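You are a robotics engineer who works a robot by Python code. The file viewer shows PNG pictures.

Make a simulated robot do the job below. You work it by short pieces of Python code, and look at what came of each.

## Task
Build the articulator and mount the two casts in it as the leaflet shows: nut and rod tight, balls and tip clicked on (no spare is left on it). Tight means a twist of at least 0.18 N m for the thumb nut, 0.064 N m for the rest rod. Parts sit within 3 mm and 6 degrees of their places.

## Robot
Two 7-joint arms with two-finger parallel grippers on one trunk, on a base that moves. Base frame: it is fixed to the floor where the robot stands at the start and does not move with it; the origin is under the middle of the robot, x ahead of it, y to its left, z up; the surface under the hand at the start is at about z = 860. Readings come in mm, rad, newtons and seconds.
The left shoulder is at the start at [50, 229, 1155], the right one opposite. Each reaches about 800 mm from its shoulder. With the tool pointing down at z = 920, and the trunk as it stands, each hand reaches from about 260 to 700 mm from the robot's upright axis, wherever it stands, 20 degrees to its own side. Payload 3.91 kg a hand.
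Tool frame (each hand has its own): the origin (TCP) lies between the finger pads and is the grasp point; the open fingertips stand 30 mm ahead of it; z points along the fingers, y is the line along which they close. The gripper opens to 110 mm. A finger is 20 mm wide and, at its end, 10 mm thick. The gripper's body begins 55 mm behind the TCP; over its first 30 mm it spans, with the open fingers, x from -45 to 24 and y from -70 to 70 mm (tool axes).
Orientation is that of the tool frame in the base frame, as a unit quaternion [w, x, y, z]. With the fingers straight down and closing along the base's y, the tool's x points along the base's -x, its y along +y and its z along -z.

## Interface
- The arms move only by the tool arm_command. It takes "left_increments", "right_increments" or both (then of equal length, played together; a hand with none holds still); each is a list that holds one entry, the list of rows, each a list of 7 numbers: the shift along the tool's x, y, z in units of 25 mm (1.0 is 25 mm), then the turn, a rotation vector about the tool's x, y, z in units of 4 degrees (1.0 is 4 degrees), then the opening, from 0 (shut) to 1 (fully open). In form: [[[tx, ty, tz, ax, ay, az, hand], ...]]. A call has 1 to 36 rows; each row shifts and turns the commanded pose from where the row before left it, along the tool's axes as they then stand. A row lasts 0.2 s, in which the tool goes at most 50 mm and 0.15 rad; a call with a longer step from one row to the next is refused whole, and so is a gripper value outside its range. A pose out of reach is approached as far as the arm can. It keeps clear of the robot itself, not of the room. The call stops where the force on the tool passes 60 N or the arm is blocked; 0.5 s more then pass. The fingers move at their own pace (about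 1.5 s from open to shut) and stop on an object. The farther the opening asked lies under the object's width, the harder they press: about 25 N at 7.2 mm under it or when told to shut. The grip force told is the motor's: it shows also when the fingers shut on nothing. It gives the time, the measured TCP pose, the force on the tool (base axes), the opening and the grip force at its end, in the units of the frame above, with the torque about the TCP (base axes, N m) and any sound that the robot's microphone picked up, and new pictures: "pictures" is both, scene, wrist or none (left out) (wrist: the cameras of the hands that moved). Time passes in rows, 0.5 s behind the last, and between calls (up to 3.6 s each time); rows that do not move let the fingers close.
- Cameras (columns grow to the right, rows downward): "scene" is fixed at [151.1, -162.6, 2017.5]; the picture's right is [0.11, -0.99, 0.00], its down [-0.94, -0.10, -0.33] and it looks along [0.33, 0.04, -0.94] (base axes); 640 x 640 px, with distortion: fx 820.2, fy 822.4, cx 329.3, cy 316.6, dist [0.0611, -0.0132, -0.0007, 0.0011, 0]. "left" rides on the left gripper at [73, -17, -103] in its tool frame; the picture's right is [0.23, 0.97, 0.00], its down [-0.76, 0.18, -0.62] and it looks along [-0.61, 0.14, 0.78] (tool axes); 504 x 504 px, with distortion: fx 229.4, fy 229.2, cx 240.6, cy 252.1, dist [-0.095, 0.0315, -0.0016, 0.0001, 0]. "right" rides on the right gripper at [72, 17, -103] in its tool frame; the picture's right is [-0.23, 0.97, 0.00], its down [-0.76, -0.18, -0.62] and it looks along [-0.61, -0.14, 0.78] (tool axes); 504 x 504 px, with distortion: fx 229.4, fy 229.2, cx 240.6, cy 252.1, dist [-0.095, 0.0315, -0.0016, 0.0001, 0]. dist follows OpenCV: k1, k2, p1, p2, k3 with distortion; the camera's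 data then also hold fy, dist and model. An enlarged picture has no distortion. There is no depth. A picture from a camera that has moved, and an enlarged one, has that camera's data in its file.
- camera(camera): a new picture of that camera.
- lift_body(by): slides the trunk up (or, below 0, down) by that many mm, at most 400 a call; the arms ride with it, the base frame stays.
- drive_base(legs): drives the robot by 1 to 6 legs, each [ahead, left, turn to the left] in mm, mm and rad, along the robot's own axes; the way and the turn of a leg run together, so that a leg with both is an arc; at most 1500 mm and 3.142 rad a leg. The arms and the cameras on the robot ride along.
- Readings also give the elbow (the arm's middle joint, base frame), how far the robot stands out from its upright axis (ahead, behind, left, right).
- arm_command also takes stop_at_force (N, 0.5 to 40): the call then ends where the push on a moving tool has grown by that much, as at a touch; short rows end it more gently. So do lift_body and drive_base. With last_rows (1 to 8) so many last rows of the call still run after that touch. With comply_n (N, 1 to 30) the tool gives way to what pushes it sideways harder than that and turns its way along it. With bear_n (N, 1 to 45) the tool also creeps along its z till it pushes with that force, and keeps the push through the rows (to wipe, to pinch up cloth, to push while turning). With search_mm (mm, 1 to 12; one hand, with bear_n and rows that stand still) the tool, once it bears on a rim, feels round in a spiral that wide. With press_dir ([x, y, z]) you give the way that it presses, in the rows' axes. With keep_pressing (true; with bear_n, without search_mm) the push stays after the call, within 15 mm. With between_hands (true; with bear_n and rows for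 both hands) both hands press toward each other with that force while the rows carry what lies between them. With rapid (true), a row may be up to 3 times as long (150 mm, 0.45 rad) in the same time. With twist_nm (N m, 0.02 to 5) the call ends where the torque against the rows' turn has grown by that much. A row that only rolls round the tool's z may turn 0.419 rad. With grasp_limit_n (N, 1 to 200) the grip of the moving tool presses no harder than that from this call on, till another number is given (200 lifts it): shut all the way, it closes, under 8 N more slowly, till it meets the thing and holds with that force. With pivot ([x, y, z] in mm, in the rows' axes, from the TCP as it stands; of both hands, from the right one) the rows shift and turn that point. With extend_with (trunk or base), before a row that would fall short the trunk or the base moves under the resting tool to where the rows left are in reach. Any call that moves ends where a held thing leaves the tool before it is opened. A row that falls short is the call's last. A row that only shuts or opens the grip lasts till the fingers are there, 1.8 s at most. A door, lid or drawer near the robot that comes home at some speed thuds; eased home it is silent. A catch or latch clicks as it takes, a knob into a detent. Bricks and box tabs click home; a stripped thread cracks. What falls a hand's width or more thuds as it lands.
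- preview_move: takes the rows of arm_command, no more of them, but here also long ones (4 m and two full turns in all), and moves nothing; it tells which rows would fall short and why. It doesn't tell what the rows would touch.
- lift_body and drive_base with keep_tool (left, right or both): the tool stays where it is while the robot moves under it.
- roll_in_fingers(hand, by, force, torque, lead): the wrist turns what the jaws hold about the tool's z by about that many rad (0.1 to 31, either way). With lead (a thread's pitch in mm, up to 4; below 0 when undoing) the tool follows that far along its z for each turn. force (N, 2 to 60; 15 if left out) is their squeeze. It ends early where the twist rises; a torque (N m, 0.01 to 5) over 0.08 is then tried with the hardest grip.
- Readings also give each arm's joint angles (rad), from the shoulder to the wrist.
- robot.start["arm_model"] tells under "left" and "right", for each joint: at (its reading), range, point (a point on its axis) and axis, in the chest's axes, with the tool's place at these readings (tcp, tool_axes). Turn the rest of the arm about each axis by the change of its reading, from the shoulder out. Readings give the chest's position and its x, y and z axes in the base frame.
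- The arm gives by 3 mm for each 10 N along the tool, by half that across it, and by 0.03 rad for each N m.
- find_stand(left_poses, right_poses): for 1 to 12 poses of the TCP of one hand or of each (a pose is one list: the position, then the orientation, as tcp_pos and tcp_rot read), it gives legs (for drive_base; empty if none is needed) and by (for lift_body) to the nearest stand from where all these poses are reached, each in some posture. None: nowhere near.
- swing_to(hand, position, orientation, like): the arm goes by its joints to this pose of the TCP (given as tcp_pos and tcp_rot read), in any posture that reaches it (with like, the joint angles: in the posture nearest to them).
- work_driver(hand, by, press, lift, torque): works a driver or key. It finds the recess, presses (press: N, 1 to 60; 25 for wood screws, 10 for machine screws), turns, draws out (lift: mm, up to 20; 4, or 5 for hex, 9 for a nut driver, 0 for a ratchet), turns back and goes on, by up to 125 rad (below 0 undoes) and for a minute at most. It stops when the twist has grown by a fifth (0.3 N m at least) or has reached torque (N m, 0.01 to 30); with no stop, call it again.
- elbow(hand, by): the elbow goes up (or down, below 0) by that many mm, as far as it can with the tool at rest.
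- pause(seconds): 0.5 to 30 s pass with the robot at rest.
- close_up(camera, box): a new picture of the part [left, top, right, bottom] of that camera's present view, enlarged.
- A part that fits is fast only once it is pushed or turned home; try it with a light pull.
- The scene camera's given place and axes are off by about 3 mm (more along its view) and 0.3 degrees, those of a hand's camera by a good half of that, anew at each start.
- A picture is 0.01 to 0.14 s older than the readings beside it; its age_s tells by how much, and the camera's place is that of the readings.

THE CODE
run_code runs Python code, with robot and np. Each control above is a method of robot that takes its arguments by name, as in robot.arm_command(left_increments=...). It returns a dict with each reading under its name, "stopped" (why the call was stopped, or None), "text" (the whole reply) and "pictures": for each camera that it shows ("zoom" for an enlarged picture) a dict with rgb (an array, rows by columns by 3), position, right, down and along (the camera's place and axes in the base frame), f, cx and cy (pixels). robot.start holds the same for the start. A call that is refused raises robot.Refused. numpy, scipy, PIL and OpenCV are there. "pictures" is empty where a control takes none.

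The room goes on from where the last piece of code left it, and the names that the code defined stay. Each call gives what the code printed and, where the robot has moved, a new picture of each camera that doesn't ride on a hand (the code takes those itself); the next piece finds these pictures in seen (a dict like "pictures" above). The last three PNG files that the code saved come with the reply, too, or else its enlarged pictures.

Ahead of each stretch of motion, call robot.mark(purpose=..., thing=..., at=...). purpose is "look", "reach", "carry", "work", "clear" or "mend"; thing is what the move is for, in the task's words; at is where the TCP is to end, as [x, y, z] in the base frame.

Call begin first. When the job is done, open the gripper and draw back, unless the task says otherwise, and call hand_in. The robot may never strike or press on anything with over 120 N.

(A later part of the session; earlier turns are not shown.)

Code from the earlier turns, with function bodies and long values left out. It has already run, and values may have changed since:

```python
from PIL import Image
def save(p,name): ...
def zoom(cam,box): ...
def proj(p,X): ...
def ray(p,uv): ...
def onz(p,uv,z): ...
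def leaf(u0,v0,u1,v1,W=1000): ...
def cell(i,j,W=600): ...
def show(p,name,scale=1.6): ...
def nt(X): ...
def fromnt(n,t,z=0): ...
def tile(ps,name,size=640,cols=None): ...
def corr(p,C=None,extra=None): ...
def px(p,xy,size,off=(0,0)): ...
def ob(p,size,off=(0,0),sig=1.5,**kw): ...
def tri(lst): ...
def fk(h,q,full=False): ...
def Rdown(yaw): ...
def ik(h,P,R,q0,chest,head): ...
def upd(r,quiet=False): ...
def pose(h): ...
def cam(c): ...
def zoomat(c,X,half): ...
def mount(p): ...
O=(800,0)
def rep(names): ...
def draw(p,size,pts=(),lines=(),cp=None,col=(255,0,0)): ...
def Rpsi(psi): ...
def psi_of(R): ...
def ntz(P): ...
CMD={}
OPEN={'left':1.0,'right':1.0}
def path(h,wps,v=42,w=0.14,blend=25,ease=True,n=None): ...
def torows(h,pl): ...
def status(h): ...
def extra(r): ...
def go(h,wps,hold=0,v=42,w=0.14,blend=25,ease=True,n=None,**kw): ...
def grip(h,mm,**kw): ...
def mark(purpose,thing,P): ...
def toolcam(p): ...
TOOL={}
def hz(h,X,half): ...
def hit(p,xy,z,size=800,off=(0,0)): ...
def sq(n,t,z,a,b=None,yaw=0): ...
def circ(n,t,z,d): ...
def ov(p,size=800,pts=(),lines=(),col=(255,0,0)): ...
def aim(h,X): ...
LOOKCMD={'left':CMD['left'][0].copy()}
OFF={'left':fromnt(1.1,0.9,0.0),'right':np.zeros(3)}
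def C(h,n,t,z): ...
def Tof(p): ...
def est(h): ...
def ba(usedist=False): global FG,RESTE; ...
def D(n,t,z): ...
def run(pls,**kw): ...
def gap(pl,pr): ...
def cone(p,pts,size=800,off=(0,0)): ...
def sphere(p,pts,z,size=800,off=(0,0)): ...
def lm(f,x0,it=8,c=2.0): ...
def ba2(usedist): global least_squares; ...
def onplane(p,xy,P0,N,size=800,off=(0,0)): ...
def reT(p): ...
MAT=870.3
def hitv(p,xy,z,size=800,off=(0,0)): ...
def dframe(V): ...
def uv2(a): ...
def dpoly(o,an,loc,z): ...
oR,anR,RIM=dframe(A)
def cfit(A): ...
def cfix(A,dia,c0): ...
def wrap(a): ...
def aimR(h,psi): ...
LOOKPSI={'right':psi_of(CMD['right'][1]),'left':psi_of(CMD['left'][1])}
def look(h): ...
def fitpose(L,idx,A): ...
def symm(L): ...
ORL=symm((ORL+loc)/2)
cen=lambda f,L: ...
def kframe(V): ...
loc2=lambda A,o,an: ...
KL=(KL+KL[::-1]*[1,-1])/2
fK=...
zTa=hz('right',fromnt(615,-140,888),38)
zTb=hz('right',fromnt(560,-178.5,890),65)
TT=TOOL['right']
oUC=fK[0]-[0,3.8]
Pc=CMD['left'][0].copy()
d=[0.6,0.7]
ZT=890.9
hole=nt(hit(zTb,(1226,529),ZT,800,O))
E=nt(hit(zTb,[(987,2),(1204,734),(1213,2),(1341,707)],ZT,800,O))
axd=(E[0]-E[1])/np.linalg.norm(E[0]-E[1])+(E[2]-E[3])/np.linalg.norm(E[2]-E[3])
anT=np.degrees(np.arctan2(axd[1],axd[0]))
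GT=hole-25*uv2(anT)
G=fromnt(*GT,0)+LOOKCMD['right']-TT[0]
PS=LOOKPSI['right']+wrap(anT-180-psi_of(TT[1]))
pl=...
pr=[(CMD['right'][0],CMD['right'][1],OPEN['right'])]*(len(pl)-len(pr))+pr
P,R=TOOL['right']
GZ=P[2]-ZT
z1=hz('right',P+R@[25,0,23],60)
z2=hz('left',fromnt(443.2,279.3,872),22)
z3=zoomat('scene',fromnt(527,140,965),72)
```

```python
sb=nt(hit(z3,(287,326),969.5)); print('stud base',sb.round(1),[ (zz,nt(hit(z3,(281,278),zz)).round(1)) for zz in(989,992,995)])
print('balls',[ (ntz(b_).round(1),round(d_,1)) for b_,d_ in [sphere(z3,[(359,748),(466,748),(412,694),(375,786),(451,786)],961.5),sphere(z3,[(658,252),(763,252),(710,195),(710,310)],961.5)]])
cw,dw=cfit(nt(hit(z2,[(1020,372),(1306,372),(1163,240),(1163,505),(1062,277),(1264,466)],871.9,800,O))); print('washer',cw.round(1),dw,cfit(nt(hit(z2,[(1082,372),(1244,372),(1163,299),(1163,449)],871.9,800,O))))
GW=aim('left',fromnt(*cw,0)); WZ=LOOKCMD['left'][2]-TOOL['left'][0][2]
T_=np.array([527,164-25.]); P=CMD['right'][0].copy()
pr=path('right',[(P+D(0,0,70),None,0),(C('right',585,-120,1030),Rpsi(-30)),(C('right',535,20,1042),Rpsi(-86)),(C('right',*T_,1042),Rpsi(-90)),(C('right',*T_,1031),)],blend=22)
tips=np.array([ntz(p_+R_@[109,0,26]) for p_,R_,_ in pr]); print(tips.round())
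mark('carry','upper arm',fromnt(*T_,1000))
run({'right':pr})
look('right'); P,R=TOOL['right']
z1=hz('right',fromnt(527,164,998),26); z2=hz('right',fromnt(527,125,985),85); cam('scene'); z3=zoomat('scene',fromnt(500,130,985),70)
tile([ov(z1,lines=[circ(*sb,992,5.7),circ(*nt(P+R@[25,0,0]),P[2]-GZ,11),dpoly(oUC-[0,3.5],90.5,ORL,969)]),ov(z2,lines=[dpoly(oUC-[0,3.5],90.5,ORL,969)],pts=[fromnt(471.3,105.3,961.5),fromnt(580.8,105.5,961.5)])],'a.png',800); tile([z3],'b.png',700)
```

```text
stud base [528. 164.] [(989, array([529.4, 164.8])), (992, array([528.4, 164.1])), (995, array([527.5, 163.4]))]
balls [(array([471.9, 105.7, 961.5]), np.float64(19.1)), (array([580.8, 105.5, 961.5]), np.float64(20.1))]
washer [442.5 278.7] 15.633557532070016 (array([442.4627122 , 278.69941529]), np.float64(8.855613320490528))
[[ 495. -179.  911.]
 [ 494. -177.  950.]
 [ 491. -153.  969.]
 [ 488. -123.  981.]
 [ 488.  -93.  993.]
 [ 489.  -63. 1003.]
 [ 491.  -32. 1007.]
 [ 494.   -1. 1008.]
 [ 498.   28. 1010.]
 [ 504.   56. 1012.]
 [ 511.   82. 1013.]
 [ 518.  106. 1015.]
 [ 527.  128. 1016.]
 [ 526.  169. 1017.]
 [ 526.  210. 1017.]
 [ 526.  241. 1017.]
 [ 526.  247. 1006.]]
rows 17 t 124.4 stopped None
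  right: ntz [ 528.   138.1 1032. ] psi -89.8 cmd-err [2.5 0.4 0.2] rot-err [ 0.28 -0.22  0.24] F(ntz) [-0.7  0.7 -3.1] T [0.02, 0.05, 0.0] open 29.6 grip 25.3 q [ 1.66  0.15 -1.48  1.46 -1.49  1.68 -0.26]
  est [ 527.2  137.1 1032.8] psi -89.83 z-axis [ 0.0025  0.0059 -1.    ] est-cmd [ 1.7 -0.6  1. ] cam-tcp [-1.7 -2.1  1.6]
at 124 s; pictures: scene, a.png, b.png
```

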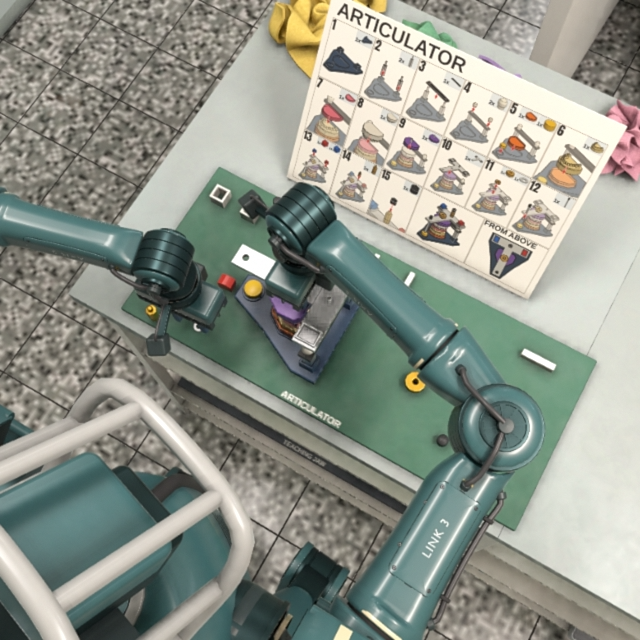

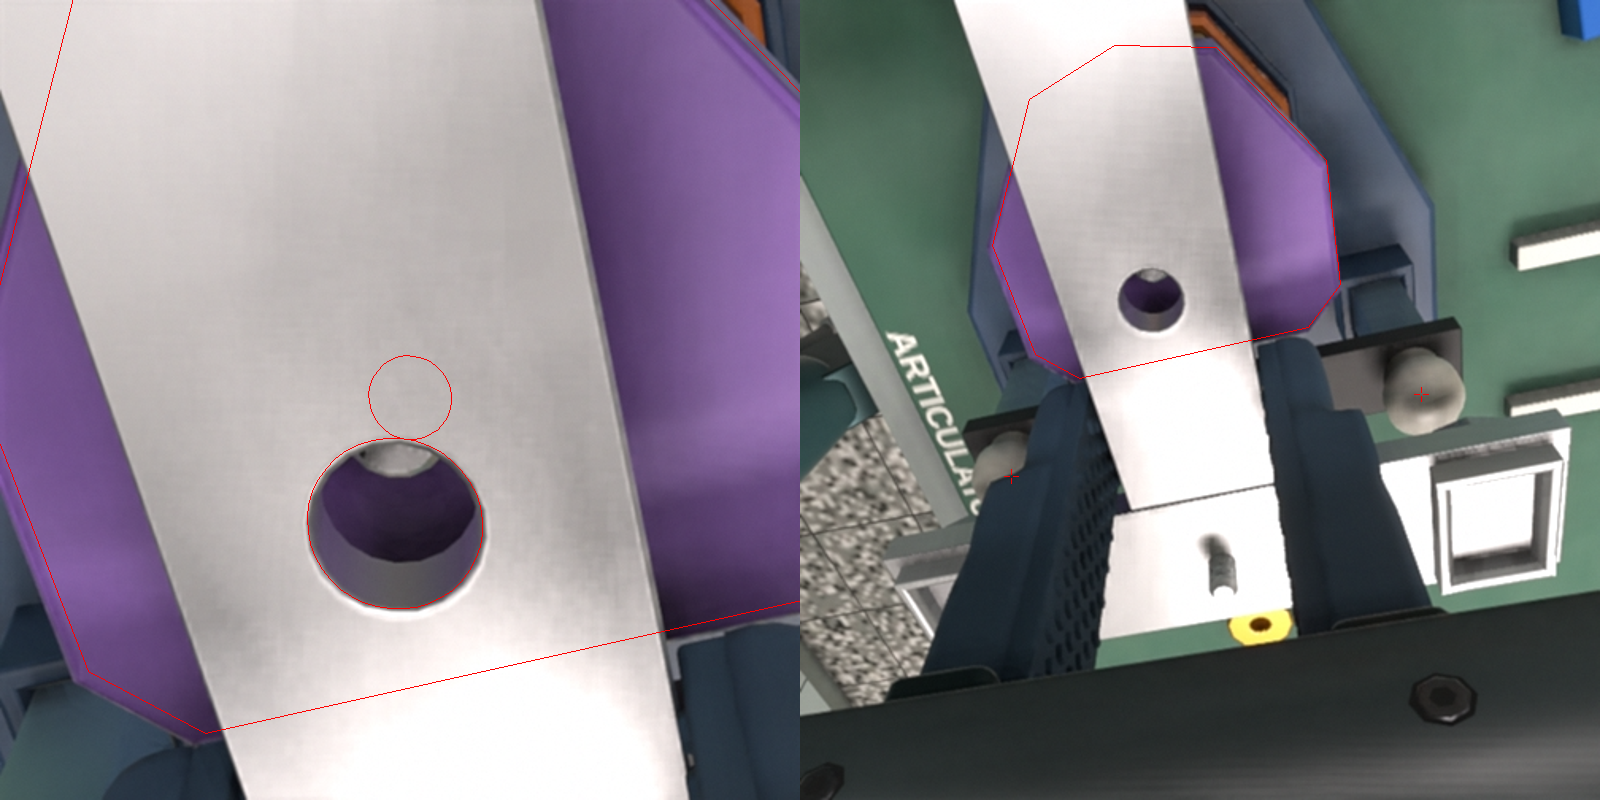

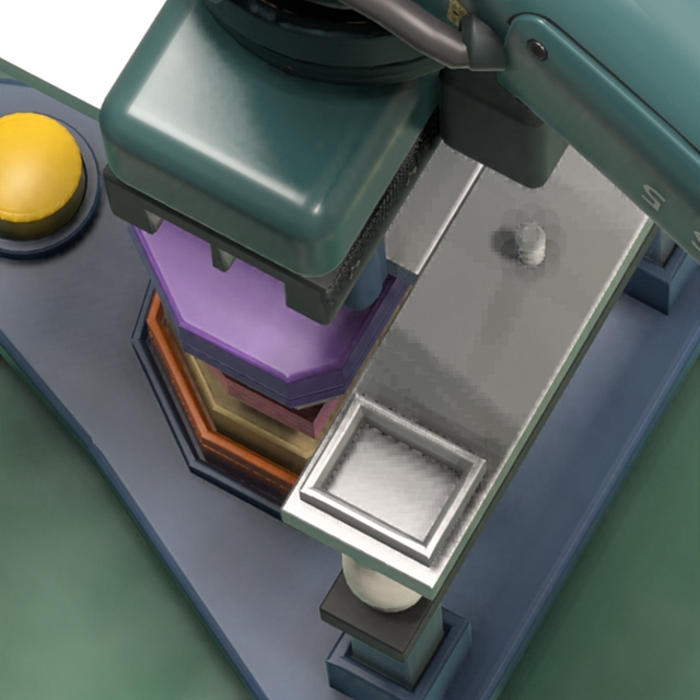

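```python
ztop=P[2]-GZ
tl=lambda X:((np.atleast_2d(X)-P)@R).round(1).ravel()
print('hole',tl(hit(z1,(397,527),ztop)),'cross corners',tl(hit(z2,[(1571,430),(887,562),(1274,485),(1128,510)],ztop-0.2,800,O)),'pocket',tl(hit(z2,[(1434,477),(1562,453),(1556,575),(1441,594)],ztop+5.3,800,O)))
bA,dA=sphere(z2,[(1383,392),(1465,392),(1423,434),(1394,420),(1453,420)],961.5,800,O); print('ball A',ntz(bA).round(1),dA)
print('socket A',nt(hit(z2,[(1412,262)],902.5,800,O)).round(1),'purple',fitpose(ORL,[2,3,7,6,5],nt(hit(z2,[(991,245),(1032,358),(1328,160),(1341,288),(1309,330)],969,800,O))))
print('scene cross',nt(hit(z3,[(283,513),(432,589)],ztop-0.2,700)).round(1).ravel(),'pocket',nt(hit(z3,[(301,490),(428,561),(487,460),(358,394)],ztop+5.3,700)).round(1).ravel(),'stud',nt(hit(z3,(531,255),ztop,700)).round(1))
print('tool',ntz(P).round(1))
```

```text
hole [24.8  0.  22.8] cross corners [-17.1  70.3  22.9 -17.8 -69.4  22.6 -16.8  14.1  22.8 -16.2 -15.6  22.7] pocket [-18.   43.7  17.3 -17.9  66.7  17.4 -48.5  67.5  17.2 -48.5  44.2  17.2]
ball A [581.4 105.7 961.5] 19.636459206259275
socket A [592.4 116.7] purple (array([527.39841341, 132.40583382]), np.float64(90.31350073054037), array([ 0.1, -0.3,  0.8,  0.4, -0.4, -0.6, -0.2,  0.3, -0.2,  0.2]))
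scene cross [457.4 119.2 458.2  86.3] pocket [461.8 117.4 461.3  88.8 484.7  89.1 484.2 117.6] stud [527.4 103.5]
tool [ 527.2  137.1 1032.8]
at 124 s; pictures: none, as the robot has not moved
```

```python
Pc=CMD['right'][0].copy(); d=[-0.4,2.1]
r=go('right',[(Pc+D(d[0],d[1],-4),Rpsi(-90.1)),(Pc+D(d[0],d[1],-35.5),)],v=3.5,blend=1,stop_at_force=7)
look('right'); P,R=TOOL['right']; print('arm top z',P[2]-GZ)
z2=hz('right',fromnt(527,135,975),80); cam('scene'); z3=zoomat('scene',fromnt(500,130,965),70); tile([z2,z3],'a.png',700)
```

```text
rows 12 t 127.4 stopped stopped in row 12 (right hand): the force on the tool changed by as much as was asked; the commanded pose now lies on the row's line, as far along as the tool got
  right: ntz [525.9 141.1 999.8] psi -90.1 cmd-err [ 0.8  1.3 -0.8] rot-err [ 0.06 -0.1   0.03] F(ntz) [ 0.  -0.3  0.4] T [-0.15, -0.07, 0.0] open 29.6 grip 24.8 q [ 1.62  0.14 -1.51  1.47 -1.53  1.64 -0.25]
  est [ 526.2  140.7 1001.3] psi -90.14 z-axis [ 0.0012  0.0013 -1.    ] est-cmd [1.1 0.9 0.7] cam-tcp [ 0.5 -0.9  3. ]
arm top z 978.6578437083754
at 127 s; pictures: scene, a.png
```

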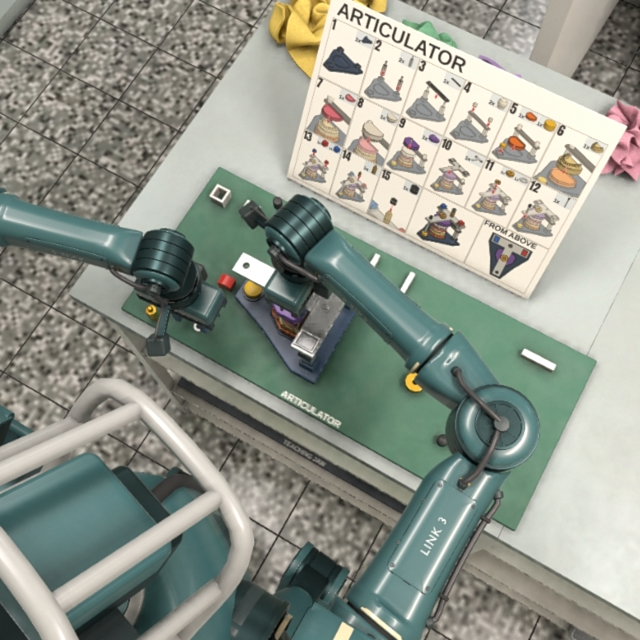

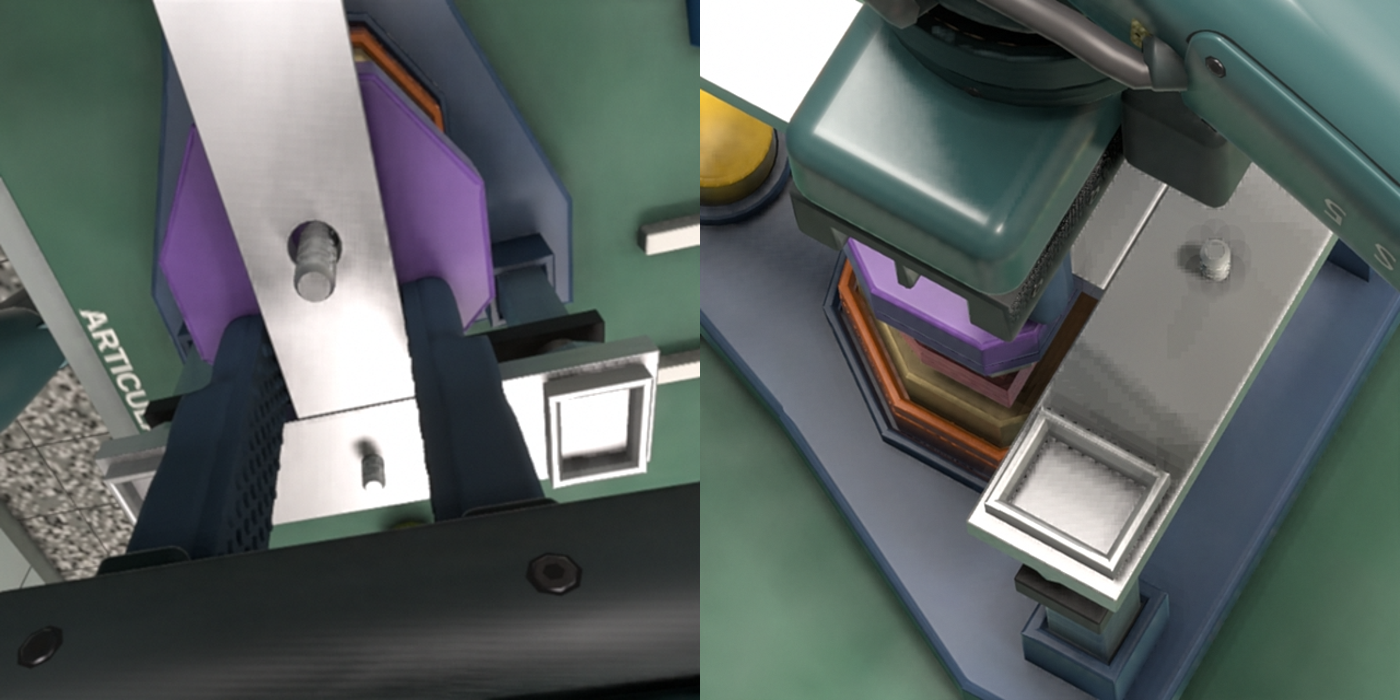

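```python
mark('clear','upper arm',fromnt(526,140,1035))
grip('right',42)
P=CMD['right'][0].copy(); OFF['right']=D(0.8,0.9,-0.5)
pr=path('right',[(P+D(0,0,42),),(C('right',521.6,-39.9,1035),Rpsi(-70),46),(C('right',521.6,-39.9,945),Rpsi(-60))],blend=15)
G=GW.copy(); G[2]=MAT+30+5+WZ
pl=path('left',[(G,None,26)],v=8)
pl=[(CMD['left'][0],CMD['left'][1],OPEN['left'])]*(len(pr)-len(pl))+pl
mark('reach','washer',fromnt(*cw,900.5))
run({'left':pl,'right':pr})
look('left'); look('right'); P,R=TOOL['left']
z1=hz('left',fromnt(*cw,872),22); z2=hz('right',fromnt(521.6,-39.9,882),30); cam('scene'); z3=zoomat('scene',fromnt(527,160,975),105)
tile([ov(z1,lines=[circ(*nt(P+R@[0,0,35]),871.9,15.7)]),z2],'a.png',700); tile([z3],'b.png',1000)
```

```text
rows 1 t 128.0 stopped None
  >> right_mean force: [-0.43, -0.1, 0.35]
  right: ntz [ 526.7  141.6 1000.8] psi -90.1 cmd-err [1.6 1.8 0.2] rot-err [ 0.03 -0.25  0.03] F(ntz) [-0.1  0.7  0.4] T [0.03, -0.01, 0.01] open 41.7 grip 0.1 q [ 1.62  0.14 -1.51  1.47 -1.53  1.64 -0.24]
rows 9 t 130.3 stopped None
  left: ntz [443.2 279.  905.7] psi 4.9 cmd-err [-1.   1.5 -0.6] rot-err [ 0.04  0.23 -0.14] F(ntz) [ 0.1  0.1 -0.5] T [-0.01, 0.03, 0.02] open 25.9 grip 0.1 q [ 1.46  0.87 -1.66  2.15 -1.72  1.47 -1.76]
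  right: ntz [520.5 -39.4 945.7] psi -60.2 cmd-err [-0.3  1.4  0.2] rot-err [ 0.4   0.1  -0.18] F(ntz) [0.4 0.1 0.3] T [-0.03, 0.02, 0.01] open 45.6 grip 0.0 q [ 1.47  0.69 -1.51  1.82 -1.64  1.59 -0.97]
  est [443.3 278.9 906. ] psi 4.89 z-axis [-0.0028 -0.0007 -1.    ] est-cmd [-1.   1.4 -0.2] cam-tcp [ 0.2 -0.2  0.7]
  est [521.  -39.4 946.1] psi -60.12 z-axis [-0.0039  0.007  -1.    ] est-cmd [0.2 1.4 0.6] cam-tcp [1.1 0.1 0.7]
at 130 s; pictures: scene, a.png, b.png
```

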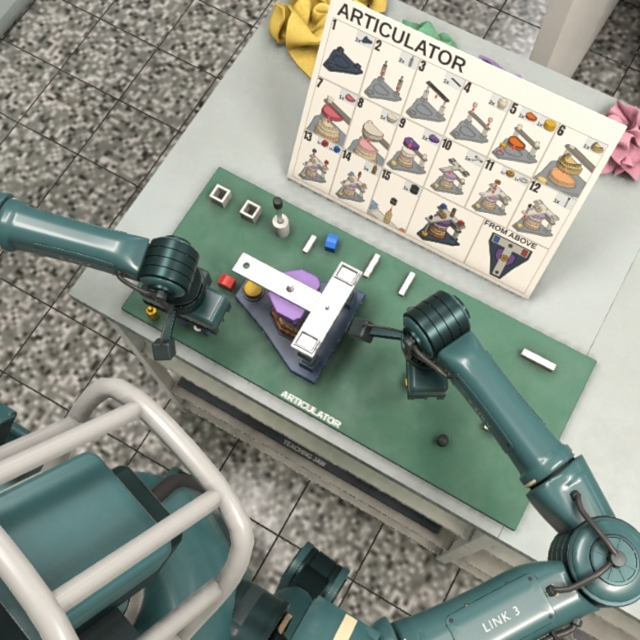

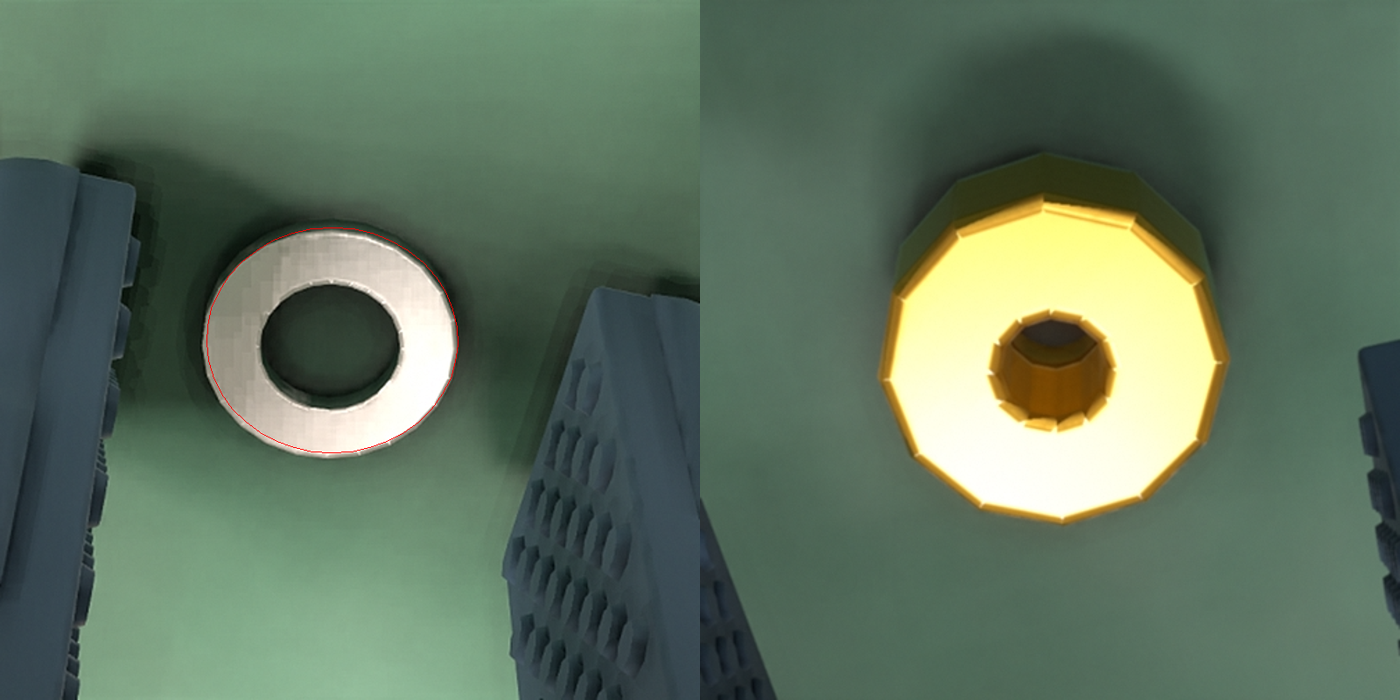

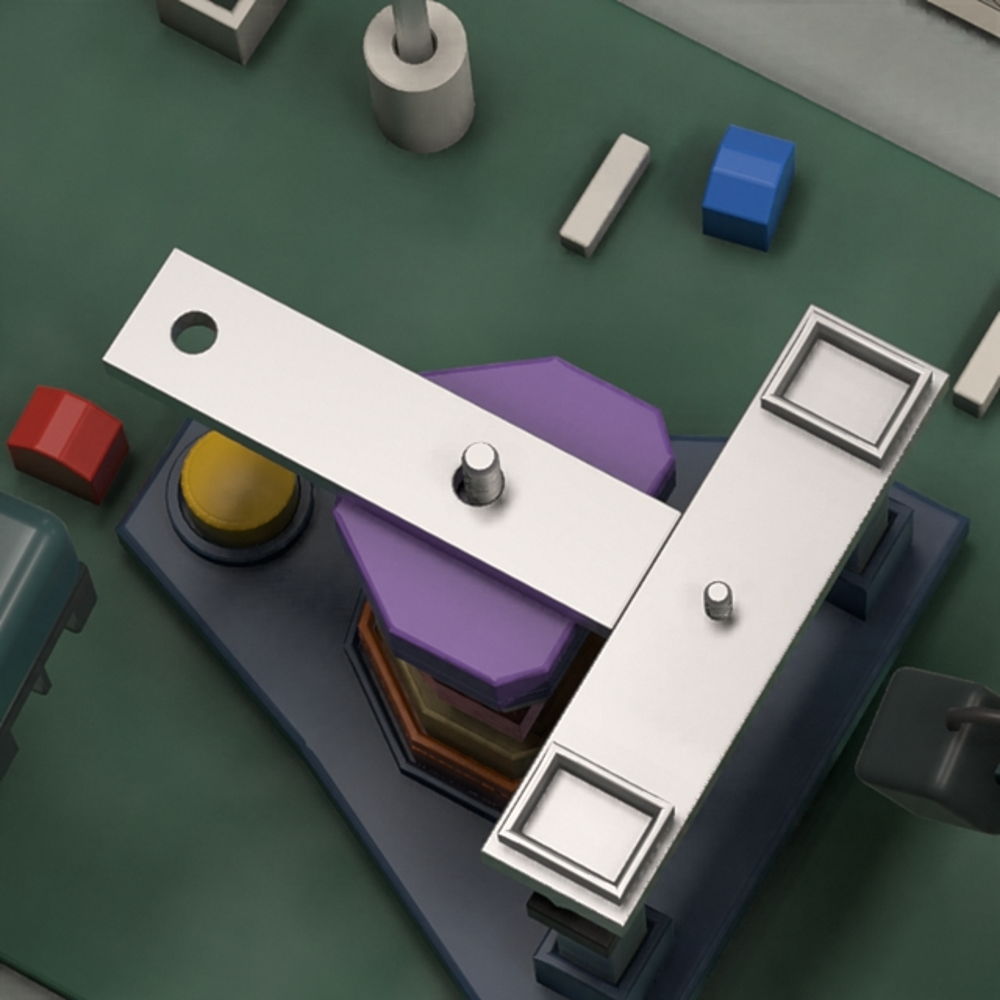

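```python
zS=z3; zN=z2
Pc=CMD['left'][0].copy()
r=go('left',[(Pc+D(0.2,0,-8.5),)],v=1.6,stop_at_force=3)
look('left'); P,R=TOOL['left']
grip('left',0)
look('left'); P,R=TOOL['left']
z1=hz('left',P+R@[0,0,29],22); tile([ov(z1,lines=[circ(*nt(P+R@[0,0,29]),871.9,15.7)])],'a.png',700)
```

```text
rows 7 t 132.0 stopped None
  left: ntz [441.1 279.1 898.2] psi 4.7 cmd-err [-3.4  1.6  0.4] rot-err [ 0.02  0.11 -0.26] F(ntz) [-0.2  0.4  3.2] T [-0.05, -0.03, 0.0] open 25.9 grip 0.1 q [ 1.45  0.87 -1.66  2.14 -1.74  1.46 -1.76]
  est [442.5 278.8 898.1] psi 4.8 z-axis [-0.0019 -0.0006 -1.    ] est-cmd [-2.   1.4  0.4] cam-tcp [ 2.8 -0.6 -0.2]
rows 1 t 132.8 stopped None
  >> left_mean force: [-0.31, 0.28, 2.85]
  left: ntz [440.9 279.1 898.2] psi 4.7 cmd-err [-3.6  1.7  0.4] rot-err [ 0.02  0.11 -0.26] F(ntz) [-0.6  0.5  2.7] T [0.07, 0.0, -0.01] open 14.1 grip 24.7 q [ 1.45  0.87 -1.66  2.14 -1.74  1.46 -1.76]
  est [442.3 278.8 898.1] psi 4.8 z-axis [-0.0016 -0.0005 -1.    ] est-cmd [-2.2  1.3  0.3] cam-tcp [ 2.8 -0.7 -0.2]
at 133 s; pictures: scene, a.png
```

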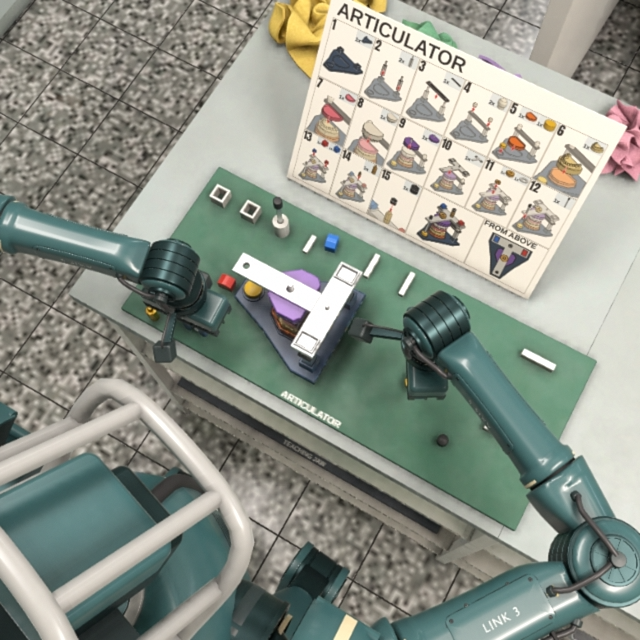

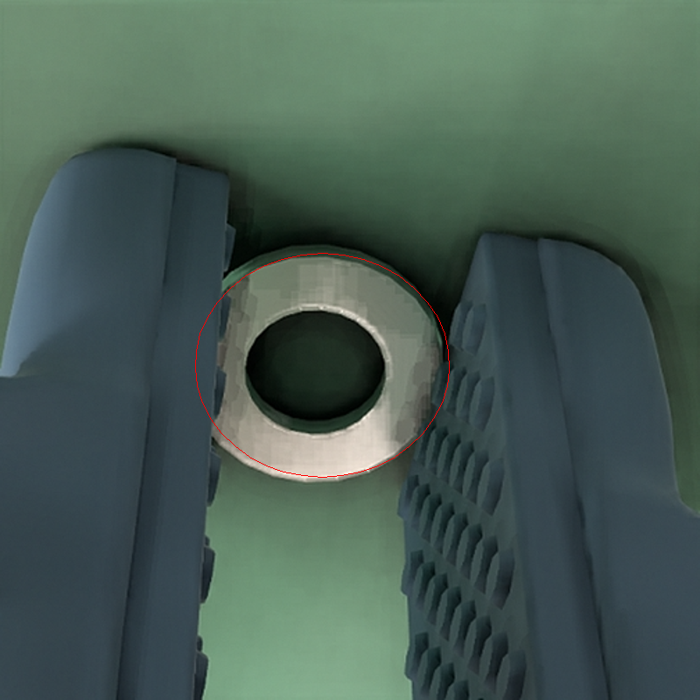

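```python
print('stud',[(zz,nt(hit(zS,(480,458),zz,1000)).round(1)) for zz in(992,994)],'hole',nt(hit(zS,(479,482),978,1000)).round(1),'front hole',nt(hit(zS,(194,332),978,1000)).round(1),'small stud',nt(hit(zS,(720,609),978,1000)).round(1),nt(hit(zS,(718,592),987.3,1000)).round(1))
PKB=nt(hit(zS,[(762,400),(881,461),(933,371),(812,305)],983.3,1000)); PKR=nt(hit(zS,[(498,833),(620,900),(675,809),(553,742)],983.3,1000)); print(PKB.round(1).ravel(),PKB.mean(0).round(1),PKR.round(1).ravel(),PKR.mean(0).round(1))
STUD=nt(hit(zS,(480,458),993.3,1000))
P=CMD['left'][0].copy(); OFF['left']=D(0,0.6,0.2)
pl=path('left',[(P+D(0,0,25),None,0),(C('left',447,275,1035),),(C('left',*STUD,1042),Rpsi(15)),(C('left',*STUD,1028),)],blend=20)
print(gap(pl,[(CMD['right'][0],CMD['right'][1],0)]))
mark('carry','washer',fromnt(*STUD,1008))
run({'left':pl})
look('left'); P,R=TOOL['left']
z1=hz('left',fromnt(*STUD,993),18); cam('scene'); z3=zoomat('scene',fromnt(*STUD,995),25)
tile([ov(z1,lines=[circ(*nt(P+R@[0,0,29]),P[2]-26.8,15.7),circ(*STUD,993.3,5.7)]),z3],'a.png',800)
```

```text
stud [(992, array([527.8, 164.2])), (994, array([527.2, 163.7]))] hole [527.4 165.1] front hole [527.3 235.4] small stud [527.5 106.8] [527.7 107.3]
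[570.9 121.1 571.1  92.6 594.3  92.9 595.  122.5] [582.8 107.3] [461.2 121.4 461.   92.5 483.4  92.4 483.7 121.5] [472.3 107. ]
100
rows 9 t 135.1 stopped None
  left: ntz [ 523.3  164.  1026.5] psi 15.0 cmd-err [-4.1  0.7 -1.3] rot-err [ 0.11 -0.01  0.01] F(ntz) [-0.3 -1.3 -0.8] T [0.0, 0.03, 0.02] open 14.0 grip 25.1 q [ 1.68  0.42 -1.52  1.68 -1.46  1.66 -1.61]
  est [ 523.9  164.2 1026.8] psi 14.98 z-axis [-0.0012  0.0014 -1.    ] est-cmd [-3.5  0.9 -1. ] cam-tcp [1.1 0.4 0.7]
at 135 s; pictures: scene, a.png
```

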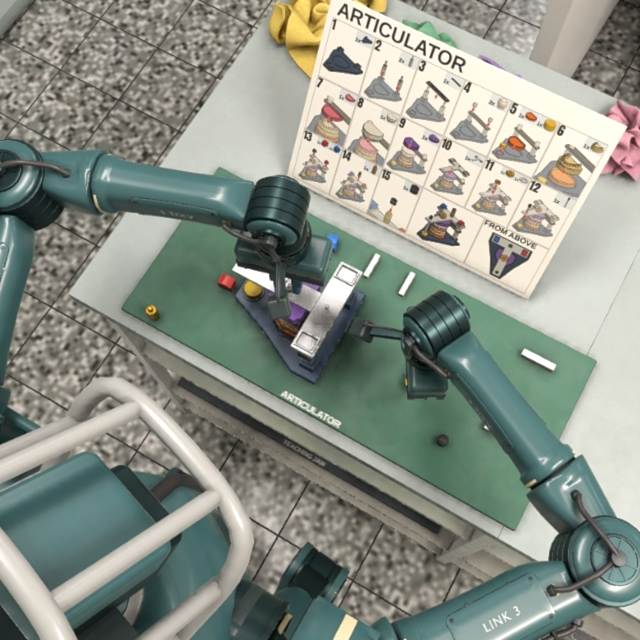

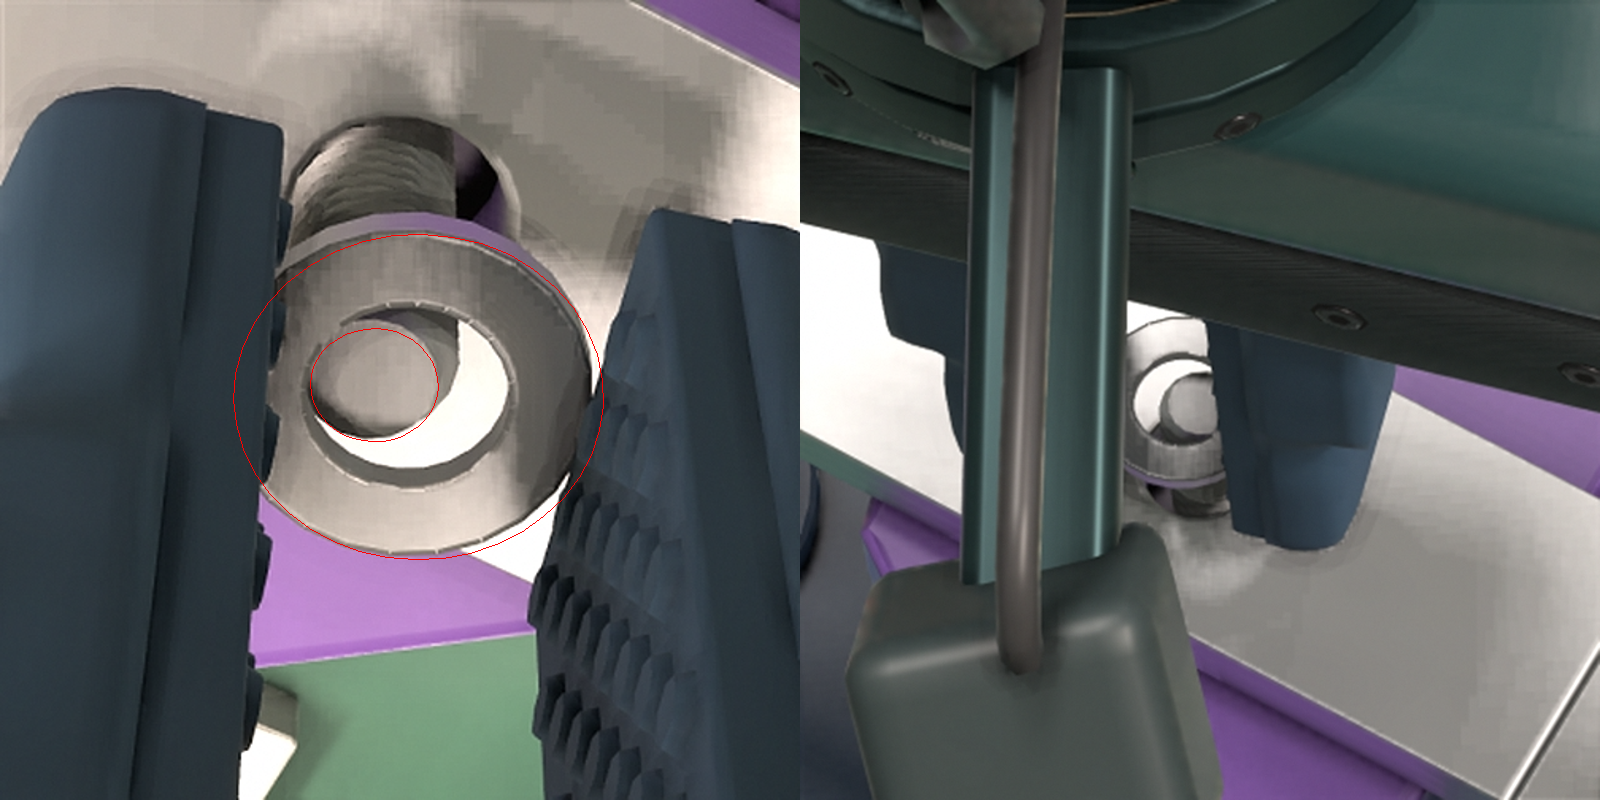

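```python
for zw in(997,998.5,1000):
    dh=nt(hit(z1,(375,378),993.3)-hit(z1,(409,394),zw)); ds=nt(hit(z3,(1196,408),993.3,800,O)-hit(z3,(1176,399),zw,800,O)); print(zw,dh.round(1),ds.round(1))
print('washer',cfit(nt(hit(z1,[(303,394),(515,390),(409,303),(409,486)],998.7))),'stud',cfit(nt(hit(z1,[(311,378),(439,378),(375,319),(375,436)],993.3))))
```

```text
997 [ 1.9 -0.7] [ 1.3 -1.1]
998.5 [ 2.6 -0.3] [ 1.8 -0.7]
1000 [3.4 0.1] [ 2.2 -0.3]
washer (array([524.44388605, 164.06657774]), np.float64(8.995123444827211)) stud (array([527.06609943, 163.75285617]), np.float64(5.790783694742635))
at 135 s; pictures: none, as the robot has not moved
```

```python
Pc=CMD['left'][0].copy(); d=[2.6,-0.4]
r=go('left',[(Pc+D(d[0],d[1],-1.5),),(Pc+D(d[0],d[1],-21),)],v=2.5,blend=0.7,stop_at_force=3)
look('left'); P,R=TOOL['left']
z1=hz('left',fromnt(*STUD,984),20); tile([z1],'a.png',600)
```

```text
rows 11 t 136.6 stopped stopped in row 5 (left hand): the force on the tool changed by as much as was asked; the commanded pose now lies on the row's line, as far along as the tool got
  left: ntz [ 526.3  164.6 1022.4] psi 15.0 cmd-err [-3.7  1.7  0.2] rot-err [ 0.11 -0.01  0.01] F(ntz) [ 0.5  0.1 -0.7] T [-0.04, 0.0, 0.0] open 14.0 grip 24.9 q [ 1.67  0.41 -1.52  1.66 -1.47  1.66 -1.62]
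  est [ 527.4  164.  1022.8] psi 14.96 z-axis [-0.0008  0.0022 -1.    ] est-cmd [-2.6  1.1  0.6] cam-tcp [ 2.2 -1.2  0.8]
at 137 s; pictures: scene, a.png
```

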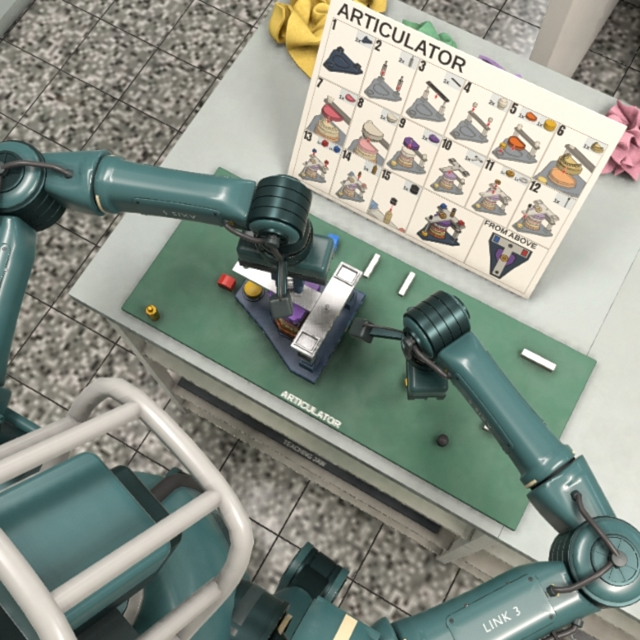

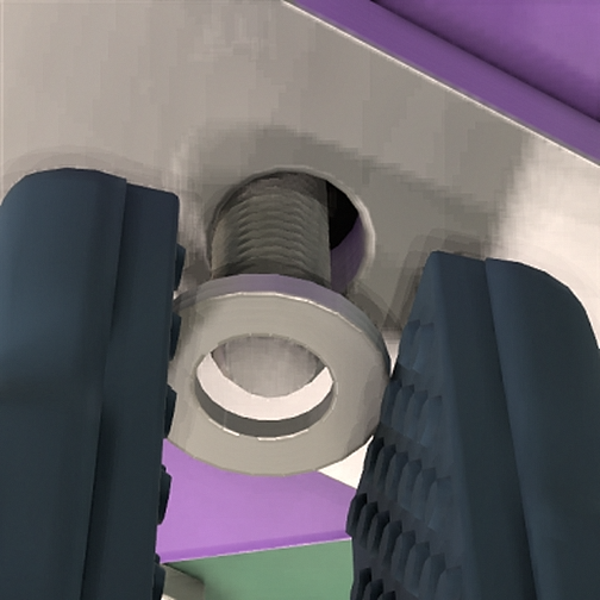

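```python
z1=hz('left',fromnt(*STUD,990),14); cam('scene'); z3=zoomat('scene',fromnt(*STUD,993),12)
im3=np.array(Image.fromarray(z3['rgb'][160:480,160:480]).resize((800,800),Image.BICUBIC))
tile([z1,im3],'a.png',800); print(z3['f'])
```

```text
9850.6
at 137 s; pictures: a.png
```

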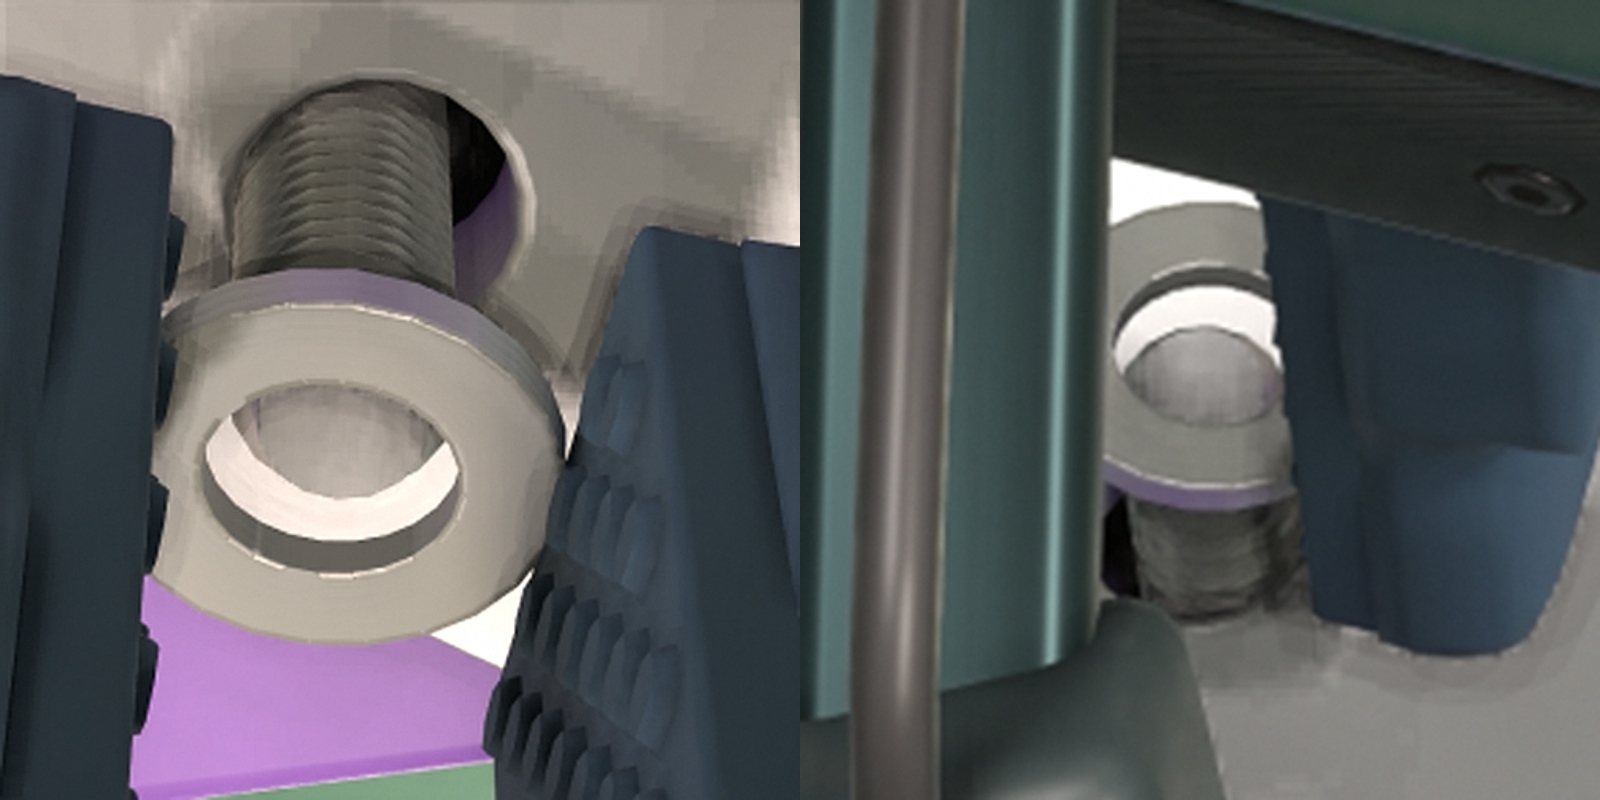

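```python
Pc,Rc=CMD['left']
mark('mend','washer',fromnt(*STUD,1022))
r=go('left',[(Pc+Rc@[2.3,0.25,0],)],v=1.5)
look('left'); P,R=TOOL['left']
z1=hz('left',fromnt(*STUD,990),14); cam('scene'); z3=zoomat('scene',fromnt(*STUD,993),12)
im3=np.array(Image.fromarray(z3['rgb'][160:480,160:480]).resize((800,800),Image.BICUBIC))
tile([z1,im3],'a.png',800)
```

```text
rows 4 t 137.4 stopped None
  left: ntz [ 524.7  164.9 1023.3] psi 14.9 cmd-err [-3.1  2.3  1.1] rot-err [ 0.11 -0.01 -0.1 ] F(ntz) [-0.1 -0.4 -0.1] T [-0.01, 0.04, 0.0] open 14.0 grip 24.5 q [ 1.67  0.42 -1.52  1.67 -1.47  1.66 -1.61]
  est [ 525.7  164.7 1023.2] psi 14.94 z-axis [-0.0004  0.0021 -1.    ] est-cmd [-2.   2.1  1. ] cam-tcp [ 2.1 -0.4 -0.2]
at 137 s; pictures: scene, a.png
```

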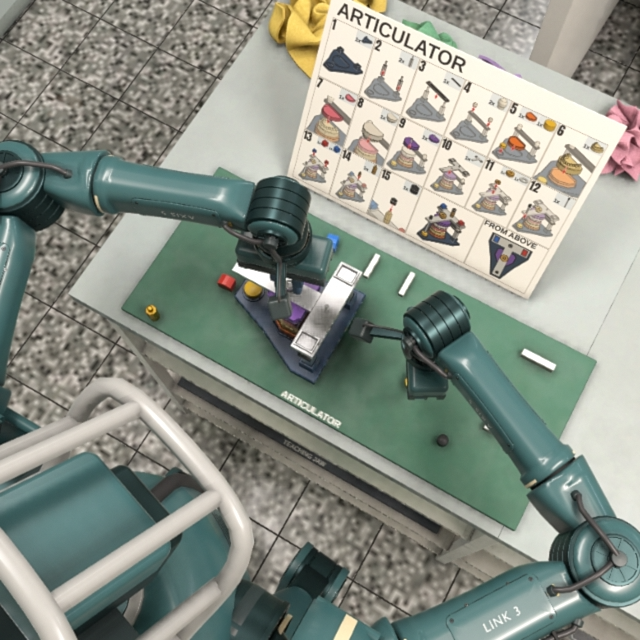

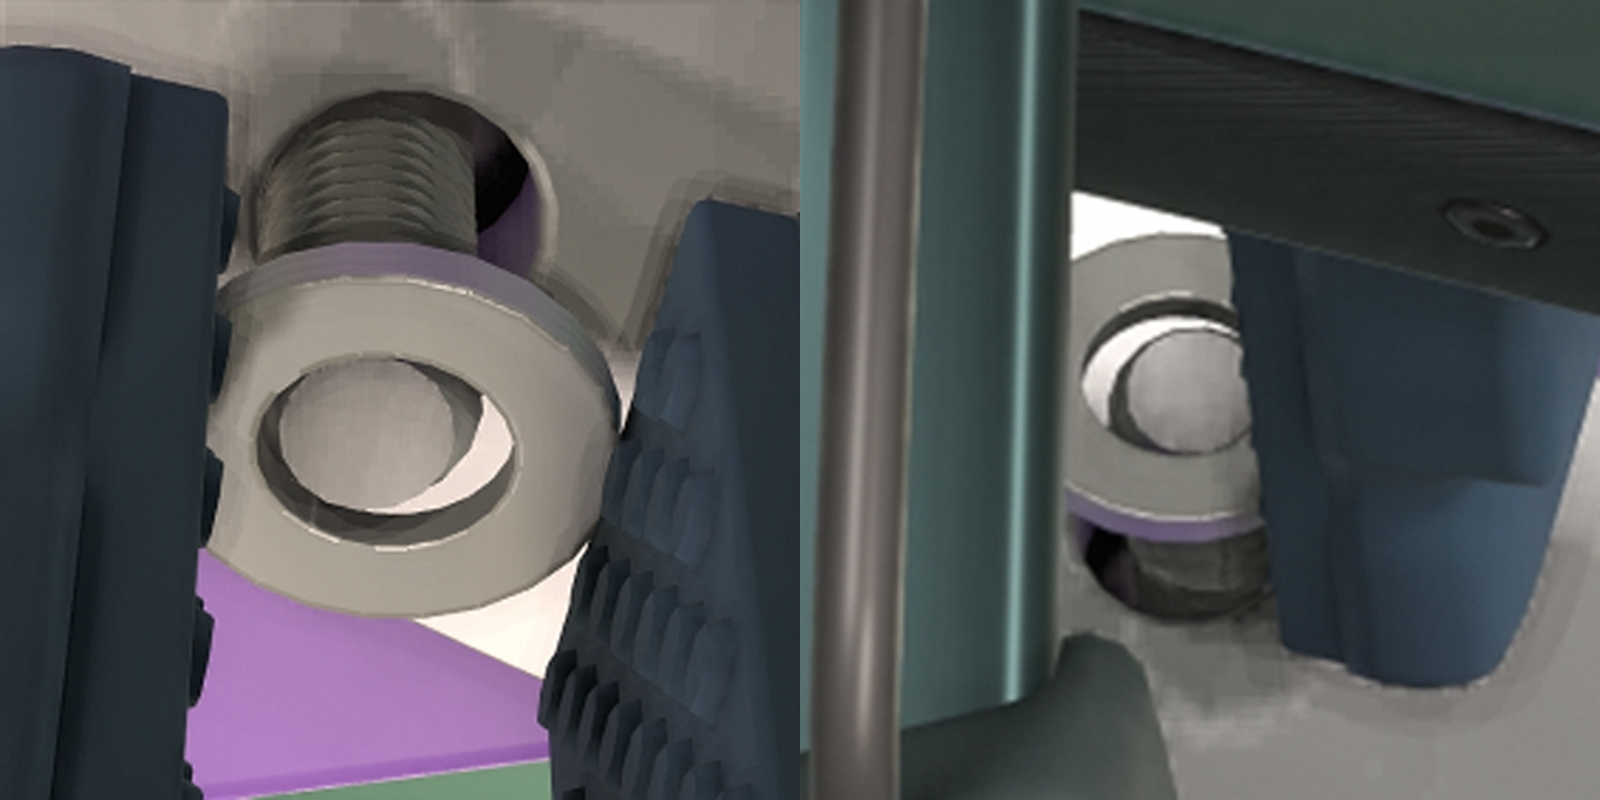

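```python
Pc,Rc=CMD['left']; dv=Rc@[0,-0.9,0]
mark('carry','washer',fromnt(*STUD,1009))
r=go('left',[(Pc+dv+D(0,0,-0.8),),(Pc+dv+D(0,0,-14.5),)],v=2.2,blend=0.4,stop_at_force=3.5)
look('left'); P,R=TOOL['left']
z1=hz('left',fromnt(*STUD,984),20); tile([z1],'a.png',600)
```

```text
rows 9 t 139.5 stopped None
  left: ntz [ 526.7  163.  1009.8] psi 15.0 cmd-err [-1.3  1.3  2.1] rot-err [ 0.11 -0.12  0.01] F(ntz) [-0.9  0.1  2.6] T [-0.01, -0.04, 0.0] open 14.0 grip 24.9 q [ 1.65  0.41 -1.53  1.68 -1.49  1.63 -1.61]
  est [ 526.4  163.1 1009.6] psi 14.99 z-axis [ 0.001   0.0021 -1.    ] est-cmd [-1.6  1.4  1.9] cam-tcp [-0.6  0.1 -0.4]
at 140 s; pictures: scene, a.png
```

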